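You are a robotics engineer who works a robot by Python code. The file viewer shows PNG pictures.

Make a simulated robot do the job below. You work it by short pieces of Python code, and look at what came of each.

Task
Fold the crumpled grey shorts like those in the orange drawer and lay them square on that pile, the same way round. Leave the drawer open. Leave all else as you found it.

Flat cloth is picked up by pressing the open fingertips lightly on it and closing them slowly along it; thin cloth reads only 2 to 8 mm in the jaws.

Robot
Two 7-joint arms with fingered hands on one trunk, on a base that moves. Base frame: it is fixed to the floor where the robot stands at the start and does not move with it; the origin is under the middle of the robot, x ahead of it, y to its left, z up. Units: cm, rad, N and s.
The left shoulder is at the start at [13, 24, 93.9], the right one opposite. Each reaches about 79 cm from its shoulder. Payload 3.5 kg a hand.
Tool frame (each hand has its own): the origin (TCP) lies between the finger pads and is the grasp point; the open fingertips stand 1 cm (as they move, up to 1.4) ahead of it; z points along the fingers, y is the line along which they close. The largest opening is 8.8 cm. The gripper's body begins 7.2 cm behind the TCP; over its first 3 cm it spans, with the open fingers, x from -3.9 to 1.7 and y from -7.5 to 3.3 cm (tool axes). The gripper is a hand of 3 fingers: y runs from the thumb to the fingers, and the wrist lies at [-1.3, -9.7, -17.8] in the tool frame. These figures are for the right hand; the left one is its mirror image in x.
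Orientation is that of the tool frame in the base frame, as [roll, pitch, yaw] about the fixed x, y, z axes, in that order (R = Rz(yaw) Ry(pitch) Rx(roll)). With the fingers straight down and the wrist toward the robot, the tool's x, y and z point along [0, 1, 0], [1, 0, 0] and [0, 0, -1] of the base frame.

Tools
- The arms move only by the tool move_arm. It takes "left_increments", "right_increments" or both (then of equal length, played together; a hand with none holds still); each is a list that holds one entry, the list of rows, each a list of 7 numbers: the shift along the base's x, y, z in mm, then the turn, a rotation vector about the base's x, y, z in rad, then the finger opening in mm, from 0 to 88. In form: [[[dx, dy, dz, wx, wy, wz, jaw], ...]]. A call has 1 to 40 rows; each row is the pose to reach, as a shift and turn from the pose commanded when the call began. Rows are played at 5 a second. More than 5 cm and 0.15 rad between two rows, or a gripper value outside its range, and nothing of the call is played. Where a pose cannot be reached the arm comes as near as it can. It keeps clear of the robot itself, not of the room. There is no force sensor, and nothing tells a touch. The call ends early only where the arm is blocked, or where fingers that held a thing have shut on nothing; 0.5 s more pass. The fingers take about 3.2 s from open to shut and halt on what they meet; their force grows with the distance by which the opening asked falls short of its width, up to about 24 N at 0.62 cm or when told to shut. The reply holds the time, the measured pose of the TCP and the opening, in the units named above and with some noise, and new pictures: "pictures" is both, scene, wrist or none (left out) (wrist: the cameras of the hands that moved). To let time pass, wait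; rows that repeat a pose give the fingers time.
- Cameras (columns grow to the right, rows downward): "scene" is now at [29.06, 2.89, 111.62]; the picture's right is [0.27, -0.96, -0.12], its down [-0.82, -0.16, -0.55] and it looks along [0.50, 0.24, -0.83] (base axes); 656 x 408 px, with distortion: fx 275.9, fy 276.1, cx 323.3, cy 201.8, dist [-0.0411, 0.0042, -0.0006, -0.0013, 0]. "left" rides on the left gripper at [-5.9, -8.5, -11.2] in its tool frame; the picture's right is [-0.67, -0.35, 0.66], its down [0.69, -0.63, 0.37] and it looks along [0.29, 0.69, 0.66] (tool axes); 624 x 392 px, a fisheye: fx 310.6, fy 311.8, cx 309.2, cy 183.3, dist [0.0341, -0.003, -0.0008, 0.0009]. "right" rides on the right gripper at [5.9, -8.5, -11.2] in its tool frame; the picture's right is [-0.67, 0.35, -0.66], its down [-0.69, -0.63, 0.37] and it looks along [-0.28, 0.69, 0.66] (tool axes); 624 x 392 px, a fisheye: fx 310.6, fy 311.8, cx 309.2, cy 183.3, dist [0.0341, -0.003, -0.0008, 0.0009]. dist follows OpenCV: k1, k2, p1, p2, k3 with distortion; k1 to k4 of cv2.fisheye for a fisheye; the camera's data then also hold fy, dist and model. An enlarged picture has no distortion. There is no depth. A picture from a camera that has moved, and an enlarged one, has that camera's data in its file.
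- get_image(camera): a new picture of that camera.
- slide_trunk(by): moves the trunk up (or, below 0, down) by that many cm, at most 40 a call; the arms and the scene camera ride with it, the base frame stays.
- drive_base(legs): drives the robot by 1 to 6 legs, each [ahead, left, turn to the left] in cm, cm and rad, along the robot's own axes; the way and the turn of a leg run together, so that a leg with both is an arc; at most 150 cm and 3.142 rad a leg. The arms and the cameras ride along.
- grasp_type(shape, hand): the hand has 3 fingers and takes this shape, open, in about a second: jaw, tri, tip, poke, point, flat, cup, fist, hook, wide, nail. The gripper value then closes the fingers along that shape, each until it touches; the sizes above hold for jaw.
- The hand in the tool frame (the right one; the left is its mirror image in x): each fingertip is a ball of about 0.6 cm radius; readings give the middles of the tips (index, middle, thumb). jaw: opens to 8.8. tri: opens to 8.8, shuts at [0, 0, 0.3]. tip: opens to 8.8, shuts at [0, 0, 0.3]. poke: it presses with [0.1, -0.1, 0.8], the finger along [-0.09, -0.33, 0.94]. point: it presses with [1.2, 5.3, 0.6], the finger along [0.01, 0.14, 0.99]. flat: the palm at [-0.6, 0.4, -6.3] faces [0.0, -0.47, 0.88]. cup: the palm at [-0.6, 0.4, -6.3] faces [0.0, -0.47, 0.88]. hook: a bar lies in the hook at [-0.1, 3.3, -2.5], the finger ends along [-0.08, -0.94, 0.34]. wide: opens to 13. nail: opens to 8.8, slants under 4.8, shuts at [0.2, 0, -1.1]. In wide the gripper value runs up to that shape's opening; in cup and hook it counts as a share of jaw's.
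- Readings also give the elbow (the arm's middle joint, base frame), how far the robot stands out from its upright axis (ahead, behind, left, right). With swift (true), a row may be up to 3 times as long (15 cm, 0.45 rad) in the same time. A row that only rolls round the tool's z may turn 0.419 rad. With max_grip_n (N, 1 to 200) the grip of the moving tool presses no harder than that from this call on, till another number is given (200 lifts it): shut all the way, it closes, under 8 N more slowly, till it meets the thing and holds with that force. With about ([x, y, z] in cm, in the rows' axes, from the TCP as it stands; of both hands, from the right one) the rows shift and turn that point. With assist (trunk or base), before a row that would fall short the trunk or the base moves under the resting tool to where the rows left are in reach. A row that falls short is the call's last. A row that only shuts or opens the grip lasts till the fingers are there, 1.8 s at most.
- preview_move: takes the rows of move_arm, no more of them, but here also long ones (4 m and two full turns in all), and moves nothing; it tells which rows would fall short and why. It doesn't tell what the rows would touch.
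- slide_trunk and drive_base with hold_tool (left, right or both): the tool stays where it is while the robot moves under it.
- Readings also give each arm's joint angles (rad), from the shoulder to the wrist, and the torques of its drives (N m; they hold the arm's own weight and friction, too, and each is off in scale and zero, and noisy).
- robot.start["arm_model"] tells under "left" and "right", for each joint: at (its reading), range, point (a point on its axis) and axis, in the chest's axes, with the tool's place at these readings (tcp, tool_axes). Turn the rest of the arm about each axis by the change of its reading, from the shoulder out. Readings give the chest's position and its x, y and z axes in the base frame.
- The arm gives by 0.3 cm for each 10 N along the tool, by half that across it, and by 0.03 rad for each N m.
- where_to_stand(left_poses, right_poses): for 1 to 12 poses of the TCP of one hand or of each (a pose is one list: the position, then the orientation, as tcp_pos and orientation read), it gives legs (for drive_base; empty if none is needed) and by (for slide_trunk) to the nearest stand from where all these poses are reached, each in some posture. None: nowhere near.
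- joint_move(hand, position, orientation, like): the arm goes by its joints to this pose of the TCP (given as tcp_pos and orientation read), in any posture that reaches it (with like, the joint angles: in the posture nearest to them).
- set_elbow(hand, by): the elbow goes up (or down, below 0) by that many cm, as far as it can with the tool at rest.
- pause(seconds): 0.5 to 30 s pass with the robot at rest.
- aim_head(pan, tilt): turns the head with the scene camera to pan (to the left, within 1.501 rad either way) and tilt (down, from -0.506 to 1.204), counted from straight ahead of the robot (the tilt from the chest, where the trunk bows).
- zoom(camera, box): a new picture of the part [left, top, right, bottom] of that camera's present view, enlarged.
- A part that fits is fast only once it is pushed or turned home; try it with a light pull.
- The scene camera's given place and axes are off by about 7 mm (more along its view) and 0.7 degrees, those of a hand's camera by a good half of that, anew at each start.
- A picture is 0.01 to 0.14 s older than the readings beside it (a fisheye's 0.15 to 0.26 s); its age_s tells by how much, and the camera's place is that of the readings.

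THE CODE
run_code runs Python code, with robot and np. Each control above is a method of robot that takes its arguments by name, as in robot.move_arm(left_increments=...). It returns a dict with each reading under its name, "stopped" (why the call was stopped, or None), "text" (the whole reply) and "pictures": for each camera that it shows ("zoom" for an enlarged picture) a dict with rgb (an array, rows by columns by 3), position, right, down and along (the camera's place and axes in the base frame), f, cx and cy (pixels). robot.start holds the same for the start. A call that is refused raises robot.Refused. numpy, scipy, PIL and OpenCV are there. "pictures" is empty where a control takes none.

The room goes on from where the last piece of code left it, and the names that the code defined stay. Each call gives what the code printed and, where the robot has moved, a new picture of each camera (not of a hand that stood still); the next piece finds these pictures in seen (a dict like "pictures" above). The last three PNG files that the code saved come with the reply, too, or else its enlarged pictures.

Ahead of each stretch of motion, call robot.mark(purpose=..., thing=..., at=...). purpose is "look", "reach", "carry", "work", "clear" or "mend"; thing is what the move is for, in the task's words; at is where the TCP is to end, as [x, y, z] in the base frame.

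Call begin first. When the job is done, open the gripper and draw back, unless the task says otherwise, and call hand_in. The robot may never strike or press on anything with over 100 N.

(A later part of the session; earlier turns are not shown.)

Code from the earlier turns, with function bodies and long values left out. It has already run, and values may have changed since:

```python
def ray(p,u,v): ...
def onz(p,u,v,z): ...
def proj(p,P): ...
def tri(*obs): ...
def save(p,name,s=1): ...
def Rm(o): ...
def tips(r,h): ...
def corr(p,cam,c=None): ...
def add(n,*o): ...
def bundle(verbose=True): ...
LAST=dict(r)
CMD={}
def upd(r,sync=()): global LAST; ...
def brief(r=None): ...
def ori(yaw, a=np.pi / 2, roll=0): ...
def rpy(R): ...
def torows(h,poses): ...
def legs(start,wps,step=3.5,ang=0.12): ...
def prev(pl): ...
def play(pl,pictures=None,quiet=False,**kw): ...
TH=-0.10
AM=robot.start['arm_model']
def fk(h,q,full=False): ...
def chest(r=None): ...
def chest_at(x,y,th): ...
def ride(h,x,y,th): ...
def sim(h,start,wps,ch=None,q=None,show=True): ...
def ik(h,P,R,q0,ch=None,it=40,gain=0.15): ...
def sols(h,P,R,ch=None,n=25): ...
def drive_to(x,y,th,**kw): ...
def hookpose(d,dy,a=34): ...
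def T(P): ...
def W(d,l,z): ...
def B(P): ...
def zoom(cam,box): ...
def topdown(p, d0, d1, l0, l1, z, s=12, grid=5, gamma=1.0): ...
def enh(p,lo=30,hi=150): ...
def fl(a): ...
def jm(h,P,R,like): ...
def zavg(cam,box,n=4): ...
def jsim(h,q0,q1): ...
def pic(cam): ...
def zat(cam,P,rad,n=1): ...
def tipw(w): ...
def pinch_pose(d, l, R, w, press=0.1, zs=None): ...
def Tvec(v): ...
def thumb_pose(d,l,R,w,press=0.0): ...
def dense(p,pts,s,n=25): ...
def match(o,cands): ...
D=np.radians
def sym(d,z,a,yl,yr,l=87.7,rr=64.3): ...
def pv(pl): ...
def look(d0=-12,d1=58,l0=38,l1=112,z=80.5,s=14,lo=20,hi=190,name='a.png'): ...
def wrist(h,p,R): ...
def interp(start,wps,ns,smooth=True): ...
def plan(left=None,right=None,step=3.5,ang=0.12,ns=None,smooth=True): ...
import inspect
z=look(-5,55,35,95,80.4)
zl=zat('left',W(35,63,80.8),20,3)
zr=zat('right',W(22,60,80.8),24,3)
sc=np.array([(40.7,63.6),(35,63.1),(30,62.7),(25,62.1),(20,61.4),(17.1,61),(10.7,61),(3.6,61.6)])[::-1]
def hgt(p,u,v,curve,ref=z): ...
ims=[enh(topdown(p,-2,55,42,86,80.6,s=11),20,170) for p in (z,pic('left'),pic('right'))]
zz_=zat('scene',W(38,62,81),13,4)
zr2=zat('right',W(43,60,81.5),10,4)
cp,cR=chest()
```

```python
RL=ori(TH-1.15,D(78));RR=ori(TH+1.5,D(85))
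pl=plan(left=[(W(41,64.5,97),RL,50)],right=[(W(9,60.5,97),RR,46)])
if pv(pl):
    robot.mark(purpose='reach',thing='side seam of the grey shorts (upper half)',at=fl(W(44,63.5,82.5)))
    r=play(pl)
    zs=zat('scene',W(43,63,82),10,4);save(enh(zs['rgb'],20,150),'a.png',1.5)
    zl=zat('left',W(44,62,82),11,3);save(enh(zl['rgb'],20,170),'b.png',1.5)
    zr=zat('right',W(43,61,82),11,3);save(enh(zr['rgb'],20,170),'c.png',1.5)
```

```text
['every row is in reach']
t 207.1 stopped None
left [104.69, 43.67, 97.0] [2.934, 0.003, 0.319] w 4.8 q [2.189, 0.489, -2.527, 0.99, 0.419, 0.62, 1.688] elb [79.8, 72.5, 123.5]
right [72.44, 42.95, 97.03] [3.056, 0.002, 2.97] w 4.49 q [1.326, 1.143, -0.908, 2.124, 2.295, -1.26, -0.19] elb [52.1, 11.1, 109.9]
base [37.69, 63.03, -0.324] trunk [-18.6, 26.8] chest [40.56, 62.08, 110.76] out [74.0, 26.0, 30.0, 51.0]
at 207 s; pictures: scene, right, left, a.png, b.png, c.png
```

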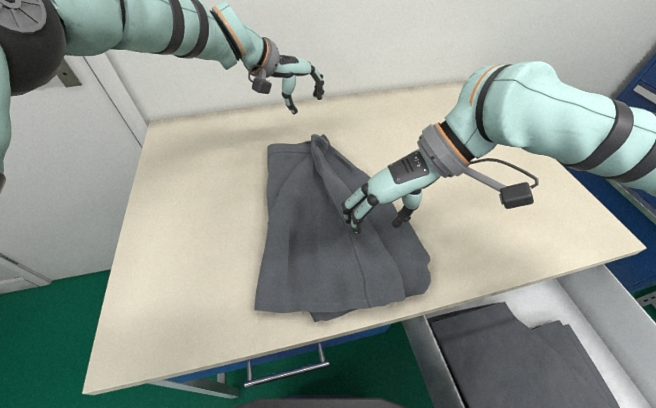

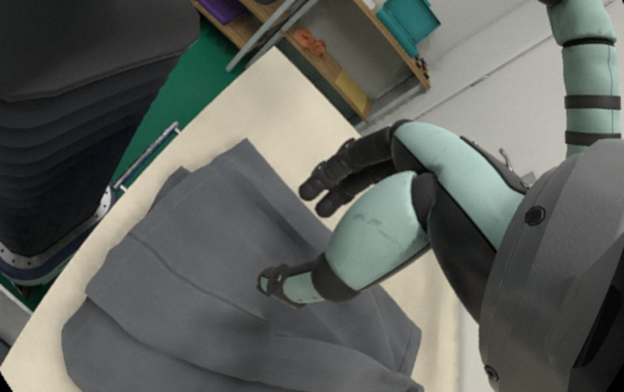

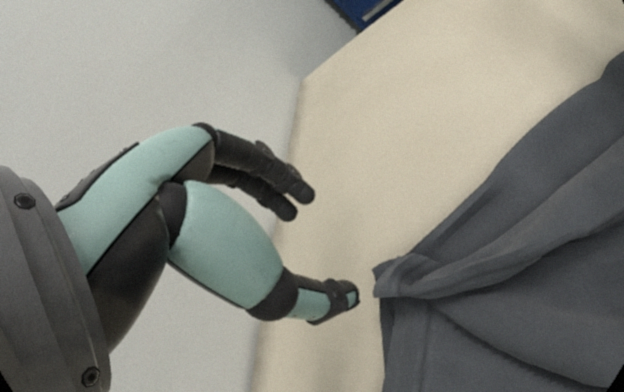

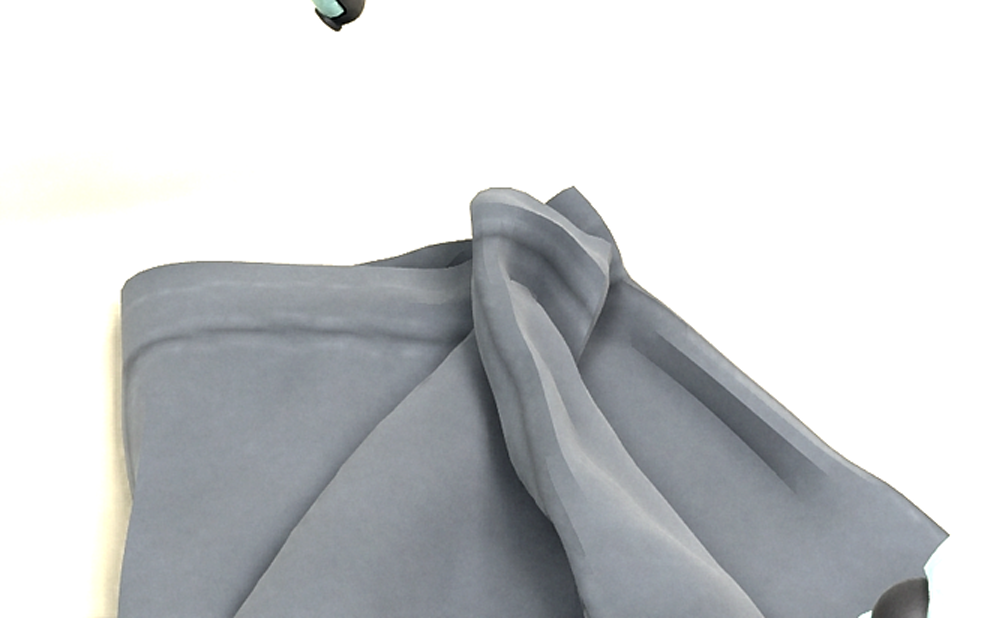

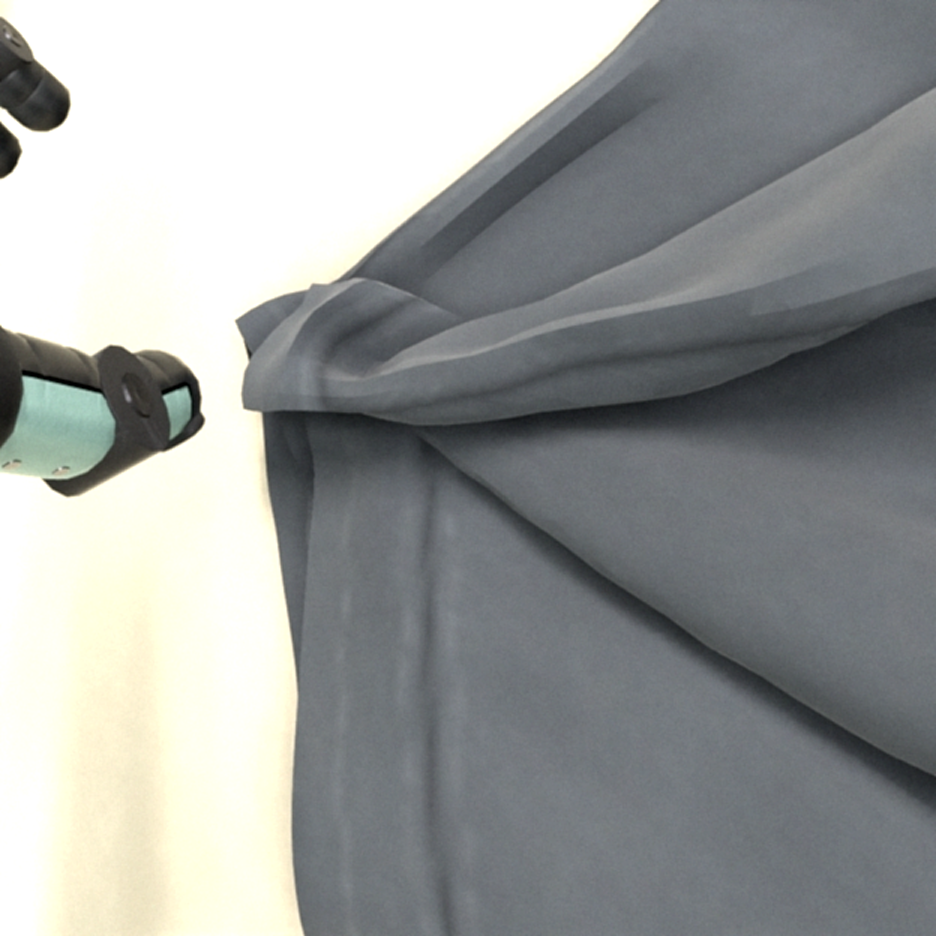

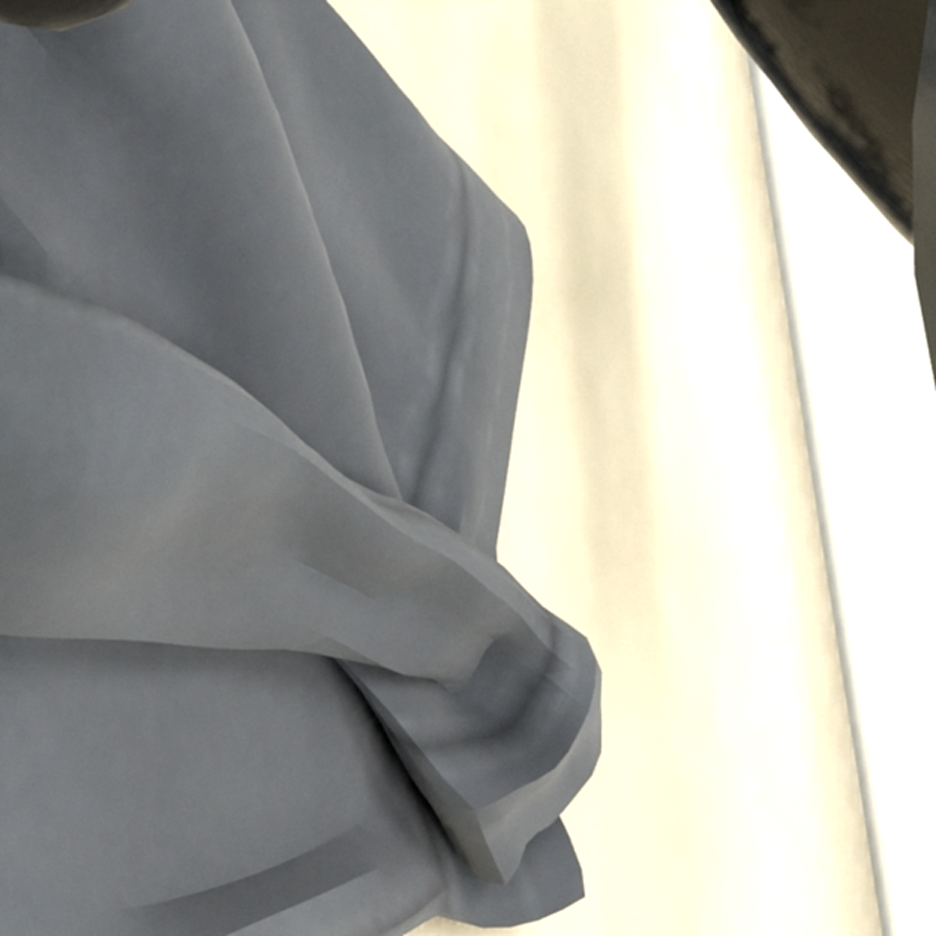

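```python
k=1.5
def t3(s=None,l=None,r=None):
    a=[(p,q[0]/k,q[1]/k) for p,q in((zs,s),(zl,l),(zr,r)) if q]
    o=tri(*a);return o
for n,a in dict(A=((473,200),(245,408),(587,638)),A2=((473,200),(245,408),None),Bc=((610,242),(313,285),(480,815)),C=((574,187),(236,321),(584,896)),top=((495,188),(245,370),(600,670)),seamband=((490,232),(322,398),(552,630)),dimple=((512,281),(370,372),(450,685)),pleat=((472,328),(415,430),None),kink=((550,512),(790,352),None)).items():
    o=t3(*a);print(n,o if not isinstance(o,tuple) else (T(o[0]),o[1:]))
ims=[enh(topdown(p,32,52,54,72,83.5,s=28,grid=2),20,170) for p in (zs,zl,zr)]
save(np.hstack(ims),'a.png',1)
```

```text
A (array([46.15, 63.  , 84.06]), ([0.25, 0.48, 0.34],))
A2 (array([47.13, 62.55, 83.15]), ([0.26, 0.26],))
Bc (array([44.46, 58.97, 82.5 ]), ([0.22, 0.41, 0.59],))
C (array([48.05, 59.03, 82.27]), ([0.16, 0.05, 0.12],))
top (array([45.64, 62.26, 84.71]), ([0.16, 0.51, 0.37],))
seamband (array([44.04, 62.83, 84.14]), ([0.04, 0.04, 0.02],))
dimple (array([43.84, 61.73, 81.84]), ([0.47, 0.27, 0.24],))
pleat (array([42.59, 63.56, 81.74]), ([0.24, 0.24],))
kink (array([33.83, 63.17, 81.97]), ([0.03, 0.03],))
at 207 s; pictures: a.png
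```

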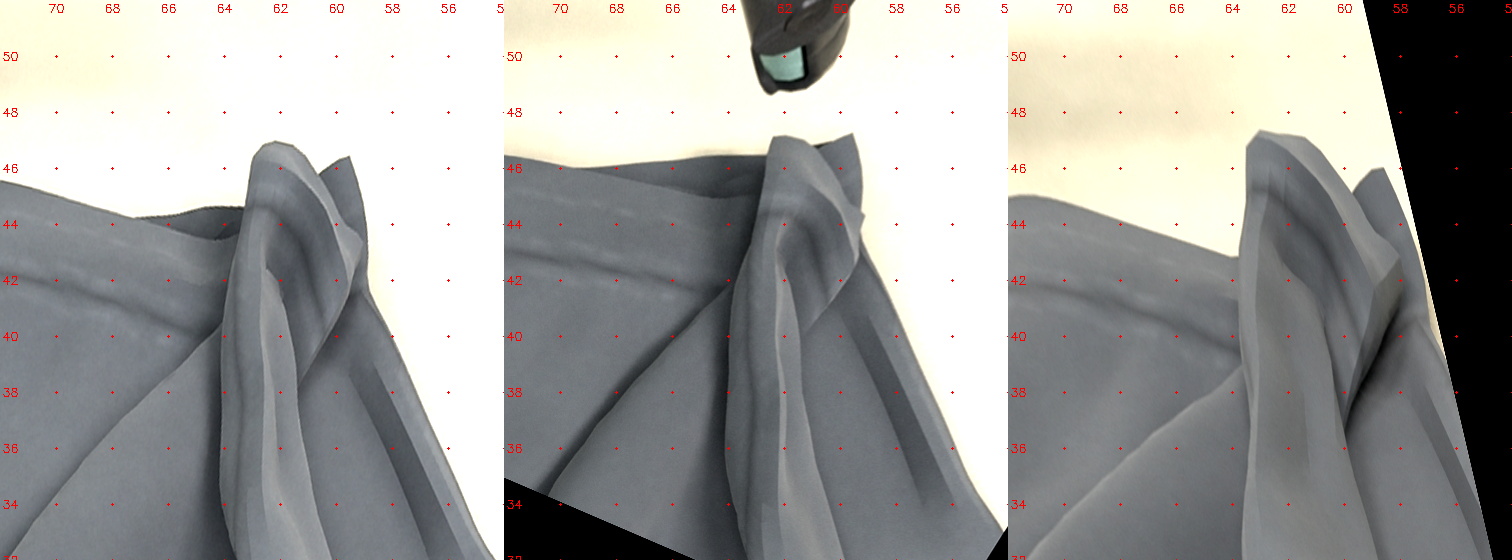

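```python
r=upd(robot.slide_trunk(by=-10),('left','right'));brief(r)
print(T(CMD['left'][0]),T(CMD['right'][0]))
for yaw,a in [(-1.35,78),(-1.25,80)]:
  for a2,y2 in [(85,-1.2),(80,-1.3),(90,-1.0)]:
    R=ori(TH+yaw,D(a));R2=ori(TH+y2,D(a2))
    pl=plan(left=[(W(44.2,62.7,83.2),R,36),(W(44.5,68,93),R,36),(W(45,59,82),R2,36),(W(45,56,82),R2,36)])
    print(yaw,a,y2,a2,end=' ');pv(pl)
zl=zat('left',W(44,62,83),9,3);save(enh(zl['rgb'],20,170),'b.png',1.2)
zr=zat('right',W(10,61,81.5),12,3);save(enh(zr['rgb'],20,170),'c.png',1.2)
```

```text
t 208.9 stopped None
left [104.6, 43.81, 87.29] [2.932, 0.0, 0.319] w 4.8 q [2.484, 0.709, -2.429, 1.347, 0.243, 0.394, 1.859] elb [83.6, 75.6, 115.9]
right [72.31, 42.98, 87.22] [3.054, 0.002, 2.969] w 4.49 q [1.433, 1.234, -0.754, 2.307, 2.293, -1.29, -0.003] elb [55.3, 8.9, 97.9]
base [37.69, 63.03, -0.324] trunk [-8.6, 36.8] chest [45.08, 60.57, 99.24] out [74.0, 26.0, 34.0, 53.0]
[40.86 64.65 87.29] [ 8.81 60.6  87.22]
-1.35 78 -1.2 85 ['every row is in reach']
-1.35 78 -1.3 80 ['every row is in reach']
-1.35 78 -1.0 90 ['every row is in reach']
-1.25 80 -1.2 85 ['every row is in reach']
-1.25 80 -1.3 80 ['every row is in reach']
-1.25 80 -1.0 90 ['every row is in reach']
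at 209 s; pictures: scene, right, left, b.png, c.png
```

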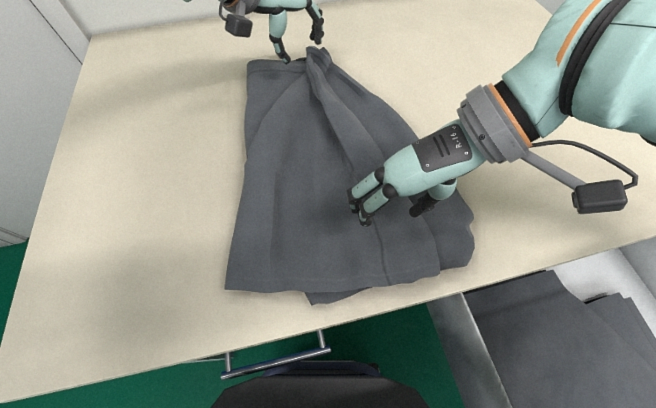

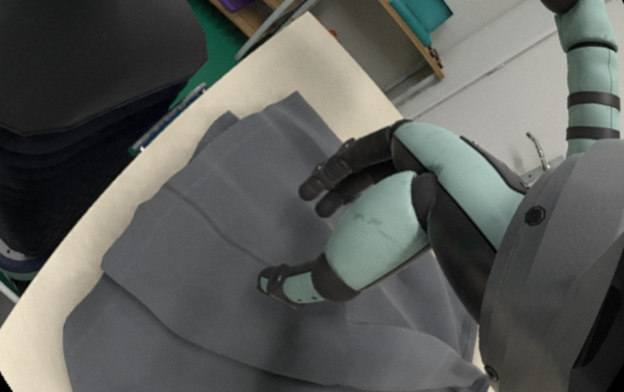

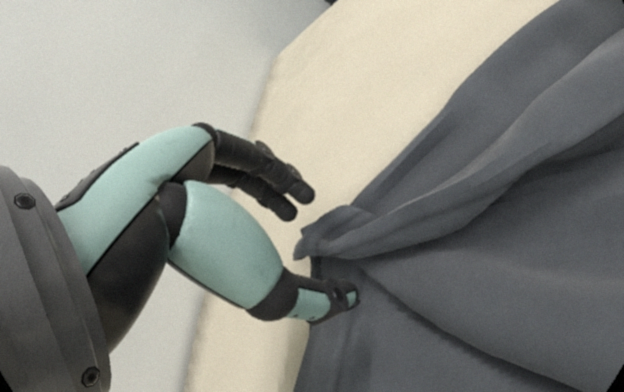

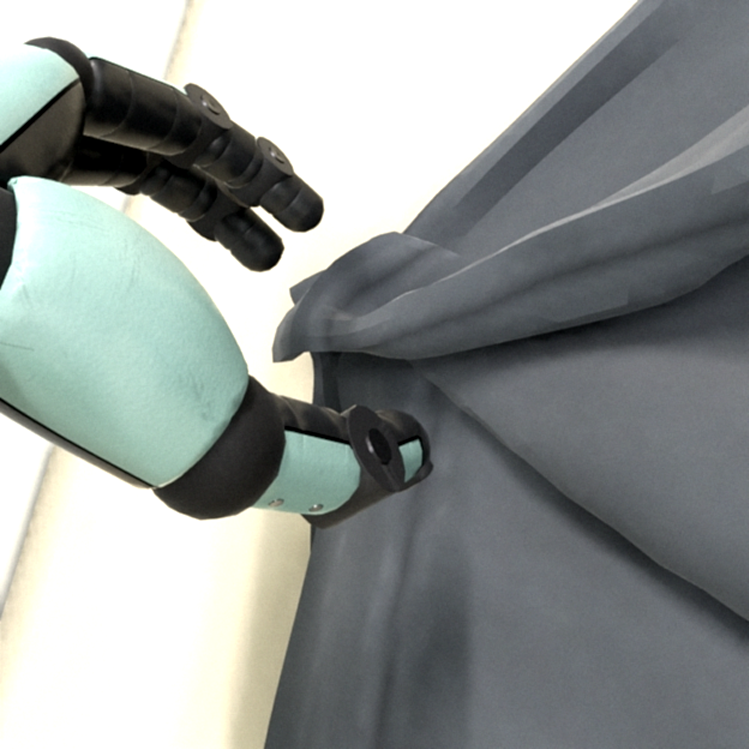

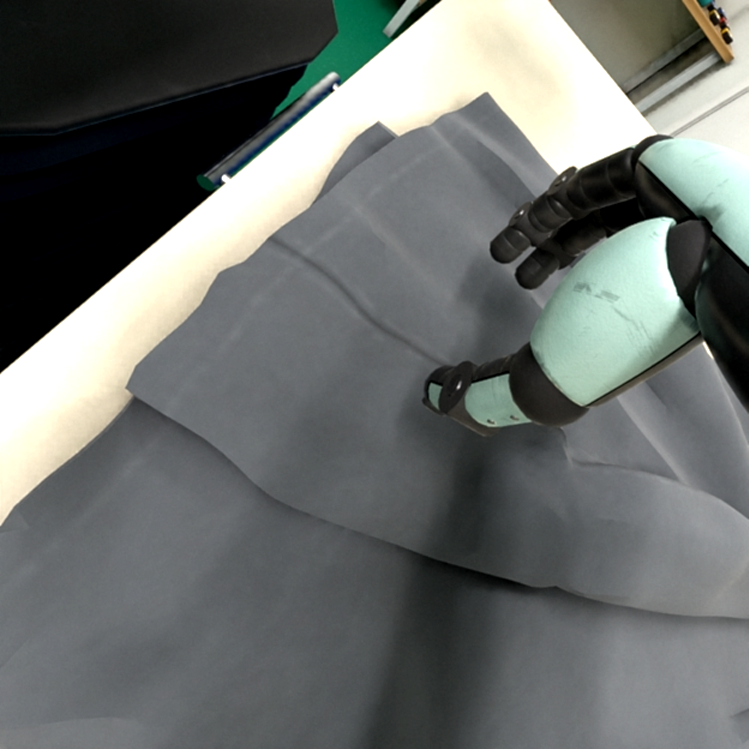

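```python
RL=ori(TH-1.35,D(79));RR=ori(TH+1.55,D(88))
PL=W(44.3,62.7,83.1);PR=W(16.5,61.7,81.85)
pl=plan(left=[(W(44,62.9,86.3),RL,40),(PL,RL,38)],right=[(W(16.2,61.7,85.3),RR,36),(PR,RR,33)],ns=[4,4])
if pv(pl):
    robot.mark(purpose='reach',thing='side seam of the grey shorts (upper half)',at=fl(PL))
    r=play(pl,quiet=True)
    zl=zat('left',PL,6,2);zr=zat('right',PR,6,2)
    save(np.hstack([enh(zl['rgb'],20,170),enh(zr['rgb'],20,170)]),'a.png',1.1)
    brief()
```

```text
['every row is in reach']
t 211.7 stopped None
left [107.97, 41.41, 82.85] [2.95, 0.0, 0.126] w 3.92 q [2.196, 0.588, -2.236, 0.887, -0.065, 0.759, 1.728] elb [86.3, 72.5, 107.5]
right [80.23, 43.33, 81.66] [3.103, -0.002, 3.021] w 2.46 q [1.445, 0.997, -0.887, 1.986, 2.208, -1.395, -0.162] elb [60.6, 12.4, 94.1]
base [37.69, 63.03, -0.324] trunk [-8.6, 36.8] chest [45.2, 60.54, 99.22] out [77.0, 26.0, 32.0, 48.0]
at 212 s; pictures: scene, right, left, a.png
```

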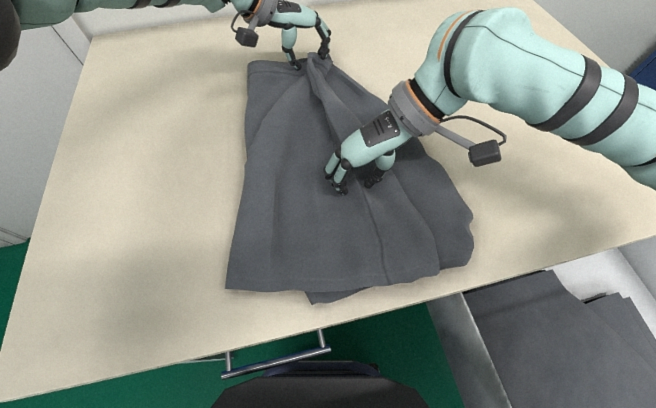

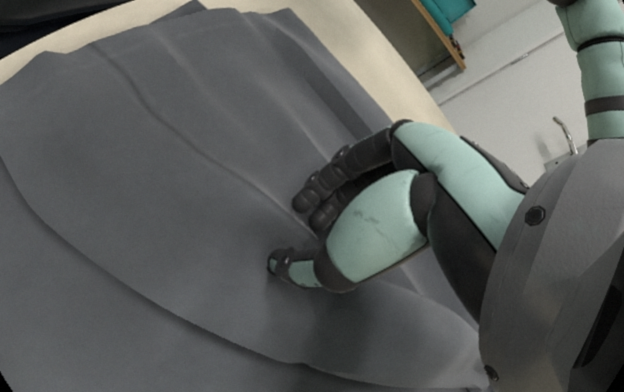

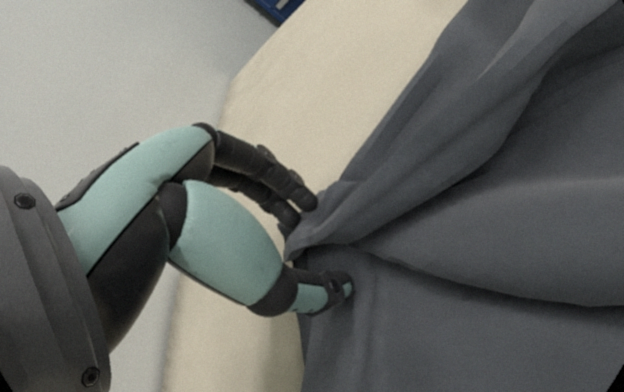

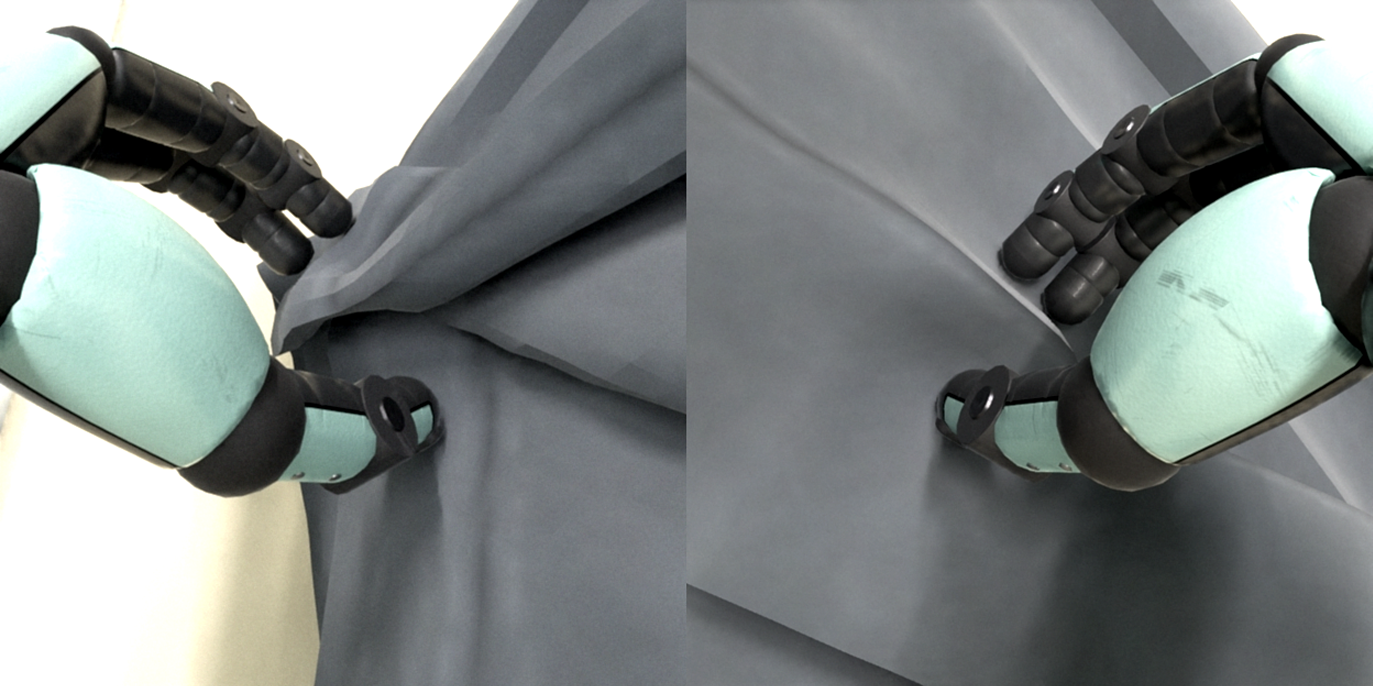

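```python
PL2=W(43.7,62.6,83.1);PR2=W(16.5,62.0,81.85)
pl=plan(left=[(PL2,RL,0),(PL2,RL,0)],right=[(PR2,RR,0),(PR2,RR,0)],ns=[9,1],smooth=False)
robot.mark(purpose='reach',thing='side seam of the grey shorts (upper half)',at=fl(PL2))
r=play(pl,max_grip_n=14)
zl=zat('left',PL,6,2);zr=zat('right',PR,6,2)
save(np.hstack([enh(zl['rgb'],20,170),enh(zr['rgb'],20,170)]),'a.png',1.1)
```

```text
t 215.7 stopped None
left [107.38, 41.37, 82.88] [2.95, 0.0, 0.126] w 1.12 q [2.21, 0.602, -2.236, 0.935, -0.058, 0.726, 1.74] elb [86.3, 72.9, 108.0]
right [80.25, 43.62, 81.63] [3.103, -0.002, 3.021] w 0.53 q [1.449, 0.99, -0.892, 1.986, 2.201, -1.391, -0.155] elb [60.8, 12.5, 94.0]
base [37.69, 63.03, -0.324] trunk [-8.6, 36.8] chest [45.2, 60.54, 99.22] out [76.0, 26.0, 32.0, 47.0]
at 216 s; pictures: scene, right, left, a.png
```

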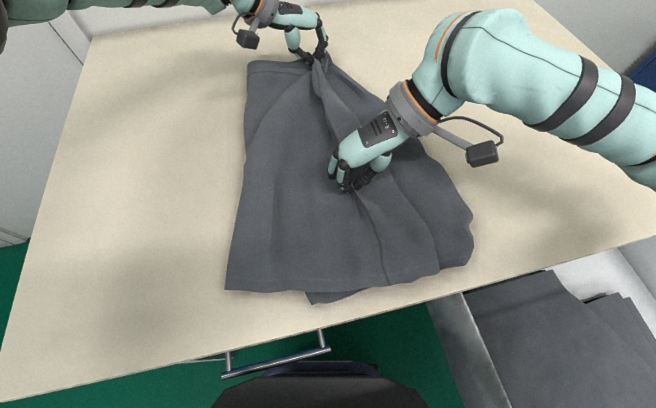

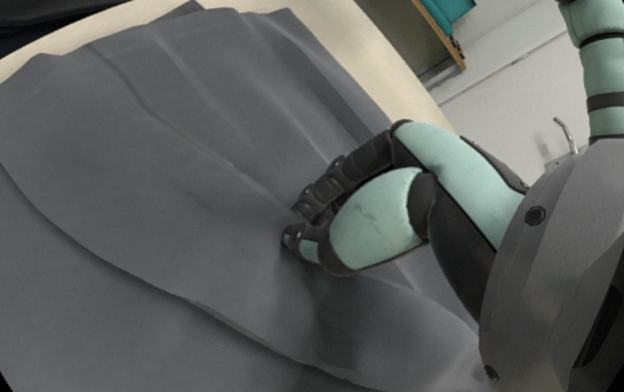

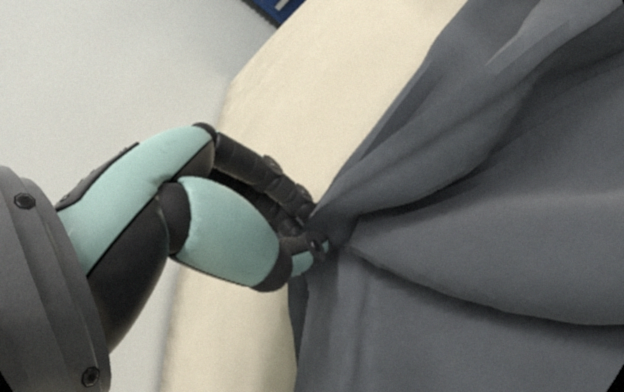

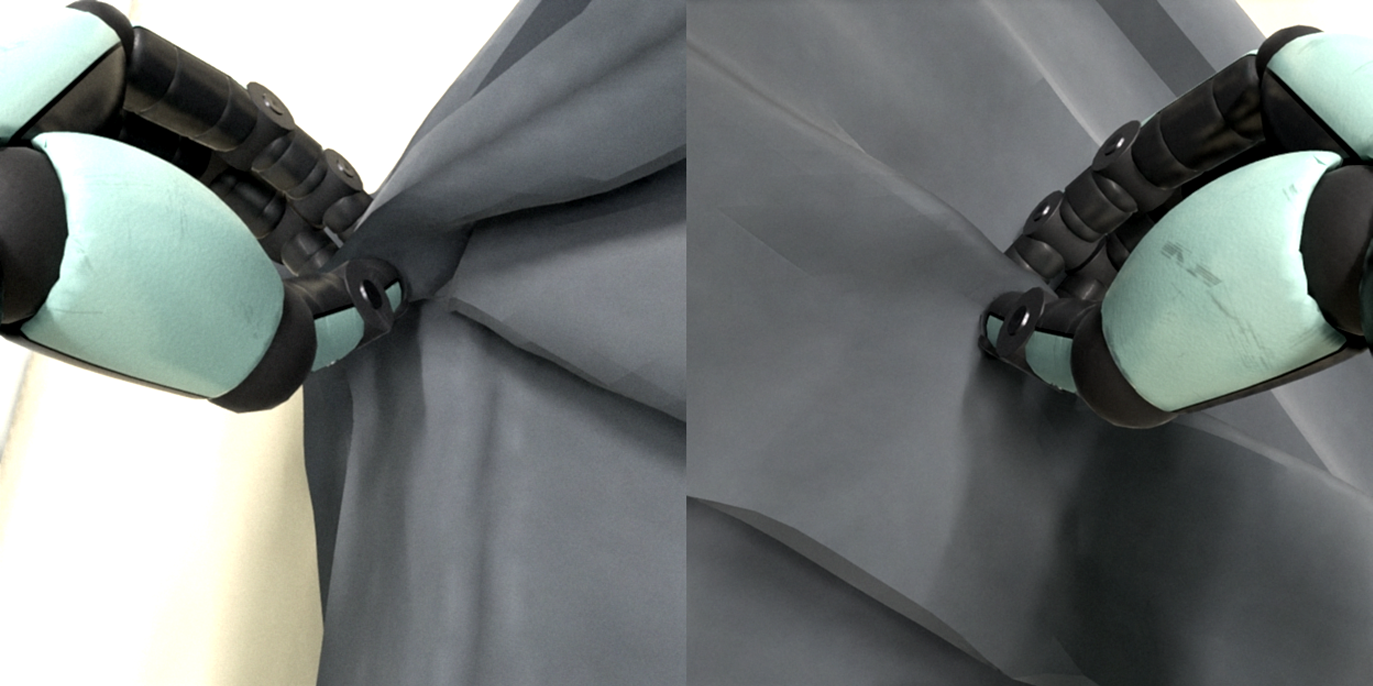

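```python
RL2=ori(TH-1.35,D(82))
pl=plan(left=[(W(44.2,66,91.5),RL2,0)],right=[(W(17,61.5,89.5),RR,0)],ns=[7])
if pv(pl):
    robot.mark(purpose='work',thing='grey shorts (lay upper half square on lower)',at=fl(W(44.2,66,91.5)))
    r=play(pl)
    zs=zat('scene',W(25,64,84),27,3);save(enh(zs['rgb'],20,170),'a.png',1.5)
    zl=zat('left',W(43,66,86),12,2);zr=zat('right',W(12,60,84),14,2)
    save(np.hstack([enh(zl['rgb'],20,170),enh(zr['rgb'],20,170)]),'b.png',1.1)
```

```text
['every row is in reach']
t 217.7 stopped None
left [108.17, 44.71, 91.26] [3.0, 0.005, 0.12] w 1.12 q [2.337, 0.691, -2.218, 0.906, -0.286, 0.96, 1.84] elb [85.3, 74.9, 112.1]
right [80.69, 43.08, 89.3] [3.103, -0.002, 3.019] w 0.46 q [1.623, 1.031, -0.853, 1.937, 2.405, -1.497, -0.084] elb [61.6, 12.6, 98.7]
base [37.69, 63.03, -0.324] trunk [-8.6, 36.8] chest [45.22, 60.55, 99.13] out [76.0, 26.0, 34.0, 47.0]
at 218 s; pictures: scene, right, left, a.png, b.png
```

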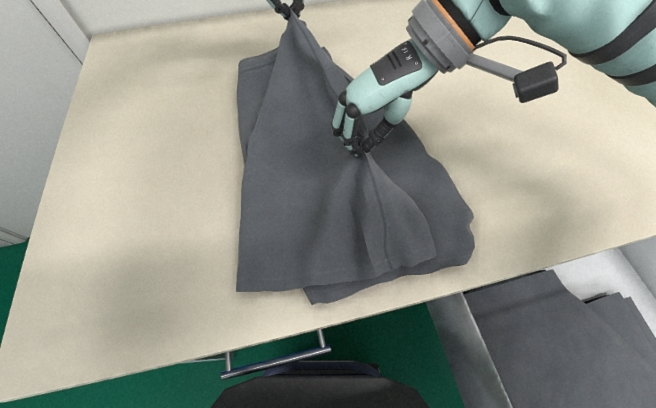

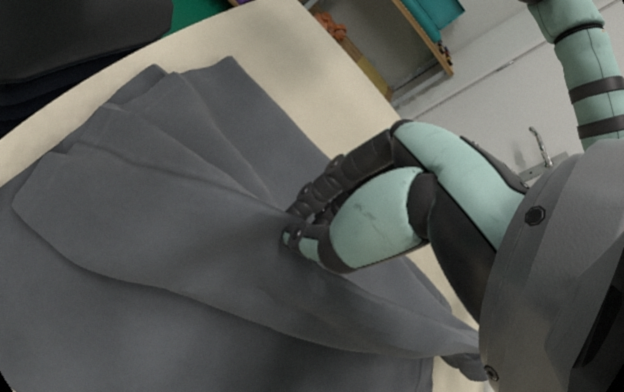

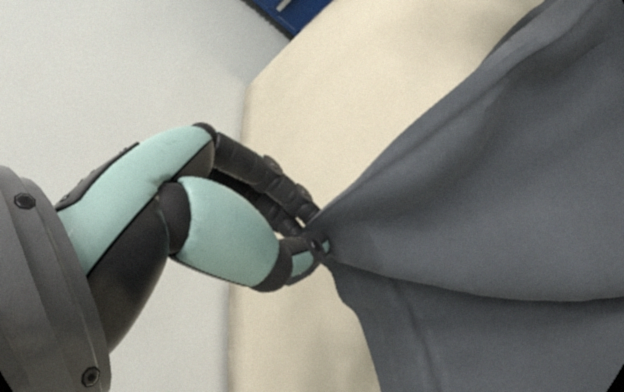

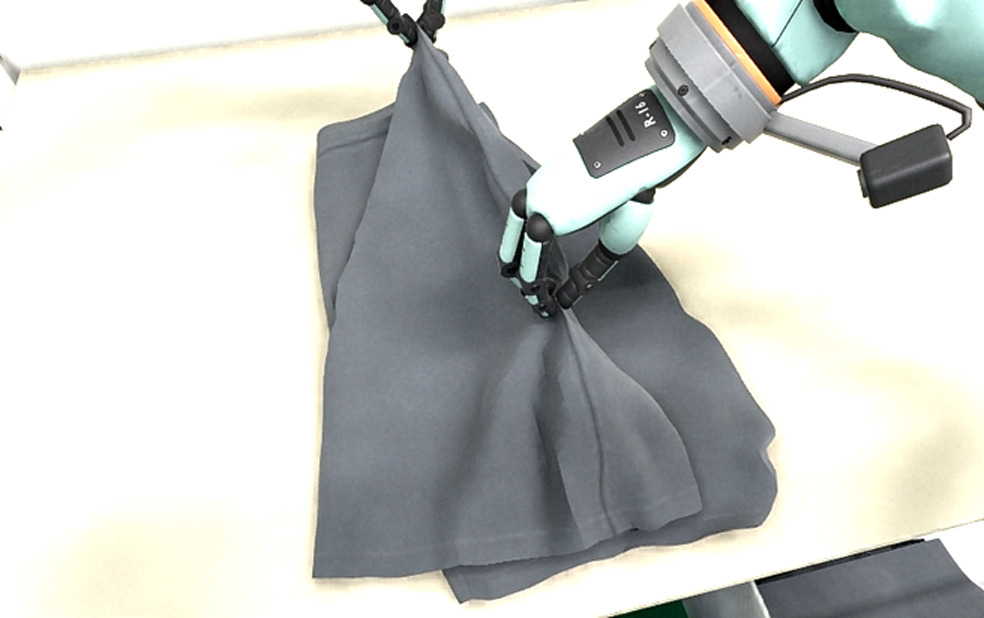

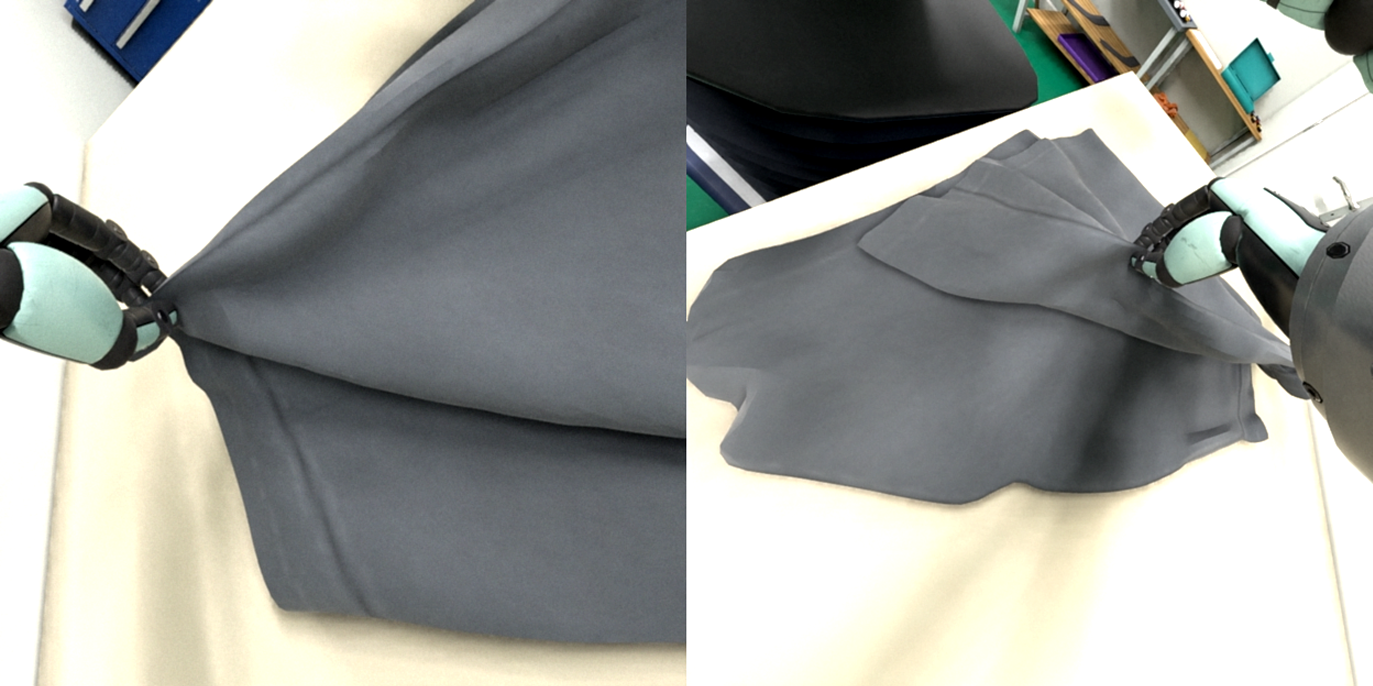

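```python
RR2=ori(TH+1.7,D(75))
pl=plan(left=[(W(45,61.5,89.5),ori(TH-1.25,D(85)),0)],right=[(W(19.8,49.5,88.5),RR2,0)],ns=[9])
if pv(pl):
    robot.mark(purpose='work',thing='grey shorts (lay upper half square on lower)',at=fl(W(19.8,49.5,88.5)))
    r=play(pl)
    zs=zat('scene',W(25,62,84),27,3);save(enh(zs['rgb'],20,170),'a.png',1.5)
    zl=zat('left',W(43,66,86),12,2);zr=zat('right',W(12,56,84),14,2)
    save(np.hstack([enh(zl['rgb'],20,170),enh(zr['rgb'],20,170)]),'b.png',1.1)
    save(enh(topdown(pic('scene'),-3,55,38,88,80.4,s=14),20,170),'c.png',1)
```

```text
['every row is in reach']
t 220.2 stopped None
left [108.56, 40.07, 89.25] [3.053, -0.003, 0.22] w 1.08 q [2.281, 0.51, -2.218, 0.712, -0.37, 0.949, 2.035] elb [84.8, 69.9, 109.6]
right [82.32, 30.8, 88.27] [2.882, 0.002, -3.109] w 0.46 q [1.395, 1.148, -0.695, 1.595, 2.843, -1.791, -0.586] elb [56.8, 9.7, 95.9]
base [37.69, 63.03, -0.324] trunk [-8.6, 36.8] chest [45.2, 60.51, 99.22] out [78.0, 26.0, 30.0, 52.0]
at 220 s; pictures: scene, right, left, a.png, b.png, c.png
```

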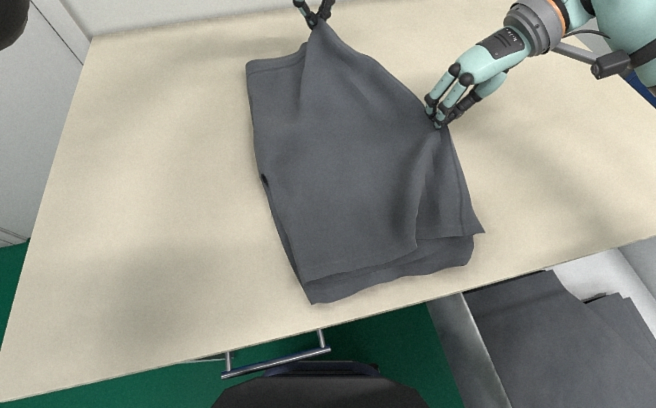

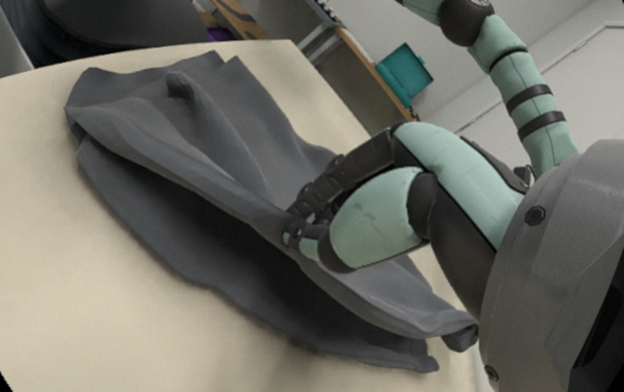

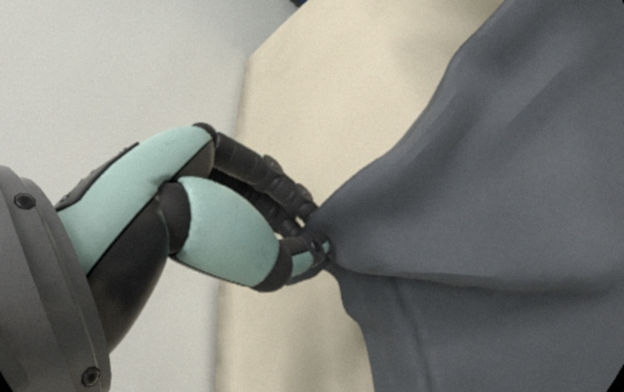

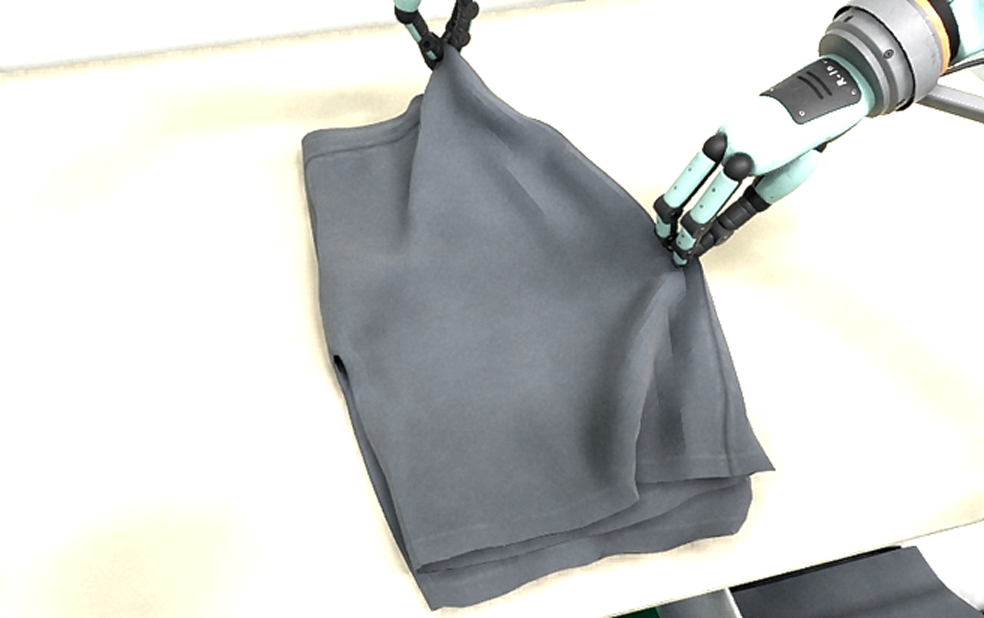

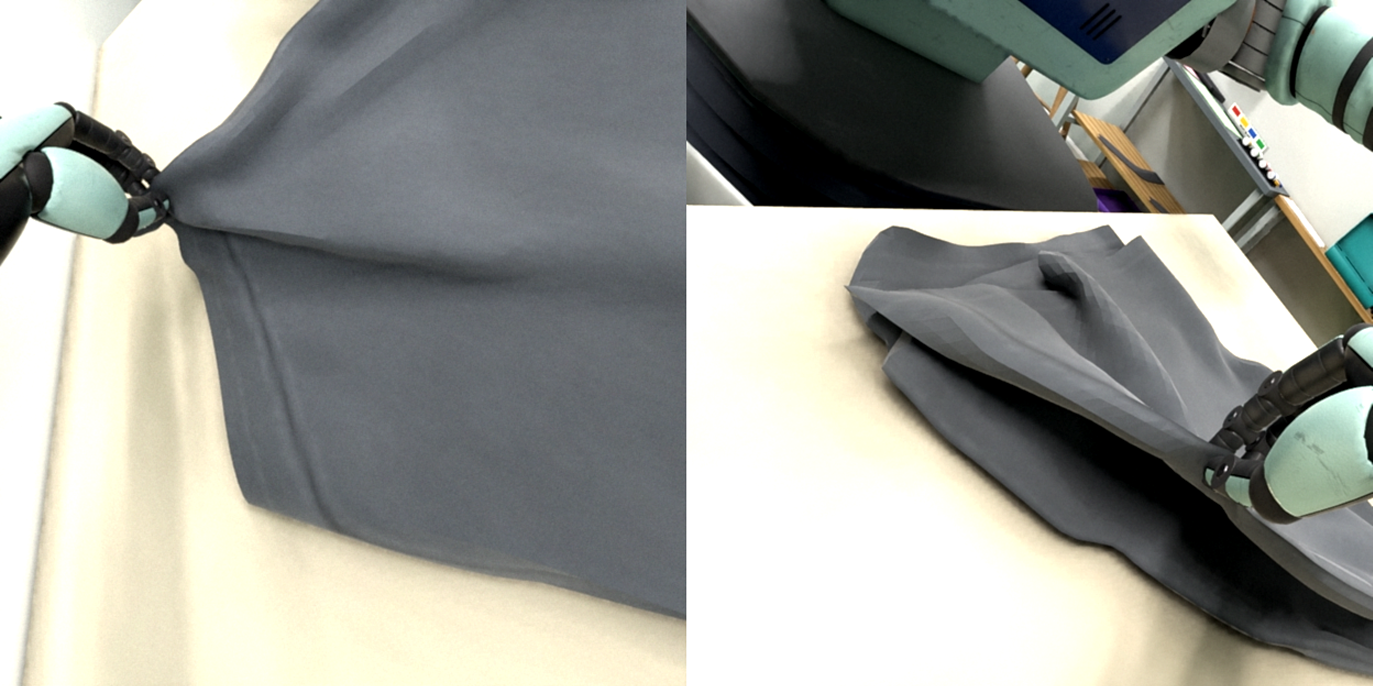

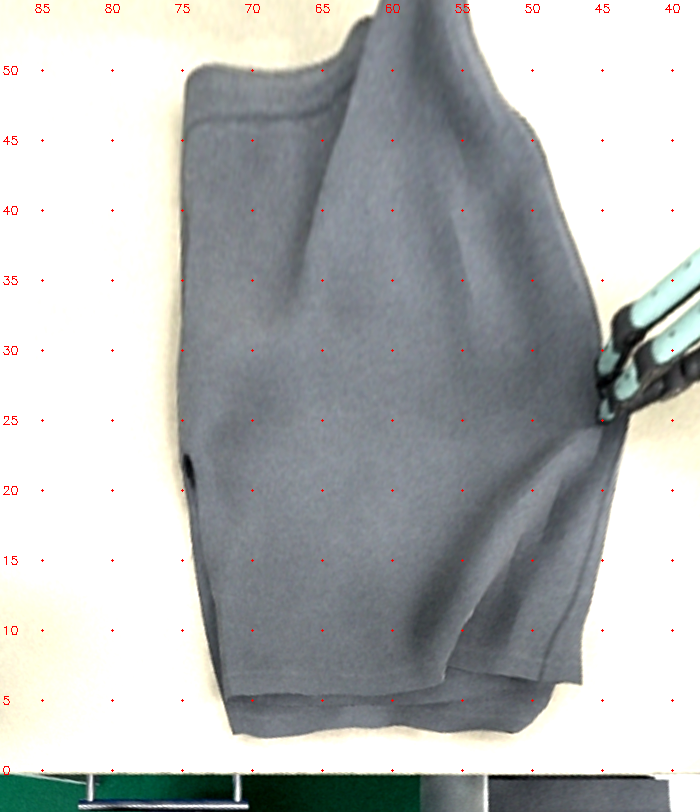

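```python
RL3=ori(TH-1.15,D(88));RR3=ori(TH+1.68,D(66))
pl=plan(left=[(W(45,58.8,85.5),ori(TH-1.2,D(87)),0),(W(44.9,57.4,82.2),RL3,0)],right=[(W(19.0,48.0,85),ori(TH+1.69,D(70)),0),(W(18.7,47.6,82.25),RR3,0)],ns=[4,4])
if pv(pl):
    robot.mark(purpose='work',thing='grey shorts (lay upper half square on lower)',at=fl(W(44.9,57.4,82.2)))
    r=play(pl)
    zs=look(-3,55,38,88,80.4)
    zl=zat('left',W(44,61,82),10,2);zr=zat('right',W(12,53,81.5),12,2)
    save(np.hstack([enh(zl['rgb'],20,170),enh(zr['rgb'],20,170)]),'b.png',1.1)
```

```text
['every row is in reach']
t 222.5 stopped None
left [108.12, 35.89, 82.01] [3.103, 0.002, 0.323] w 1.08 q [2.138, 0.286, -2.269, 0.457, -0.398, 0.925, 2.187] elb [83.7, 64.7, 103.2]
right [80.98, 29.03, 82.03] [2.724, 0.0, -3.128] w 0.46 q [1.133, 1.11, -0.565, 1.559, 2.857, -1.777, -0.756] elb [53.9, 9.5, 90.4]
base [37.69, 63.03, -0.324] trunk [-8.6, 36.8] chest [45.19, 60.47, 99.14] out [80.0, 26.0, 30.0, 53.0]
at 223 s; pictures: scene, right, left, a.png, b.png
```

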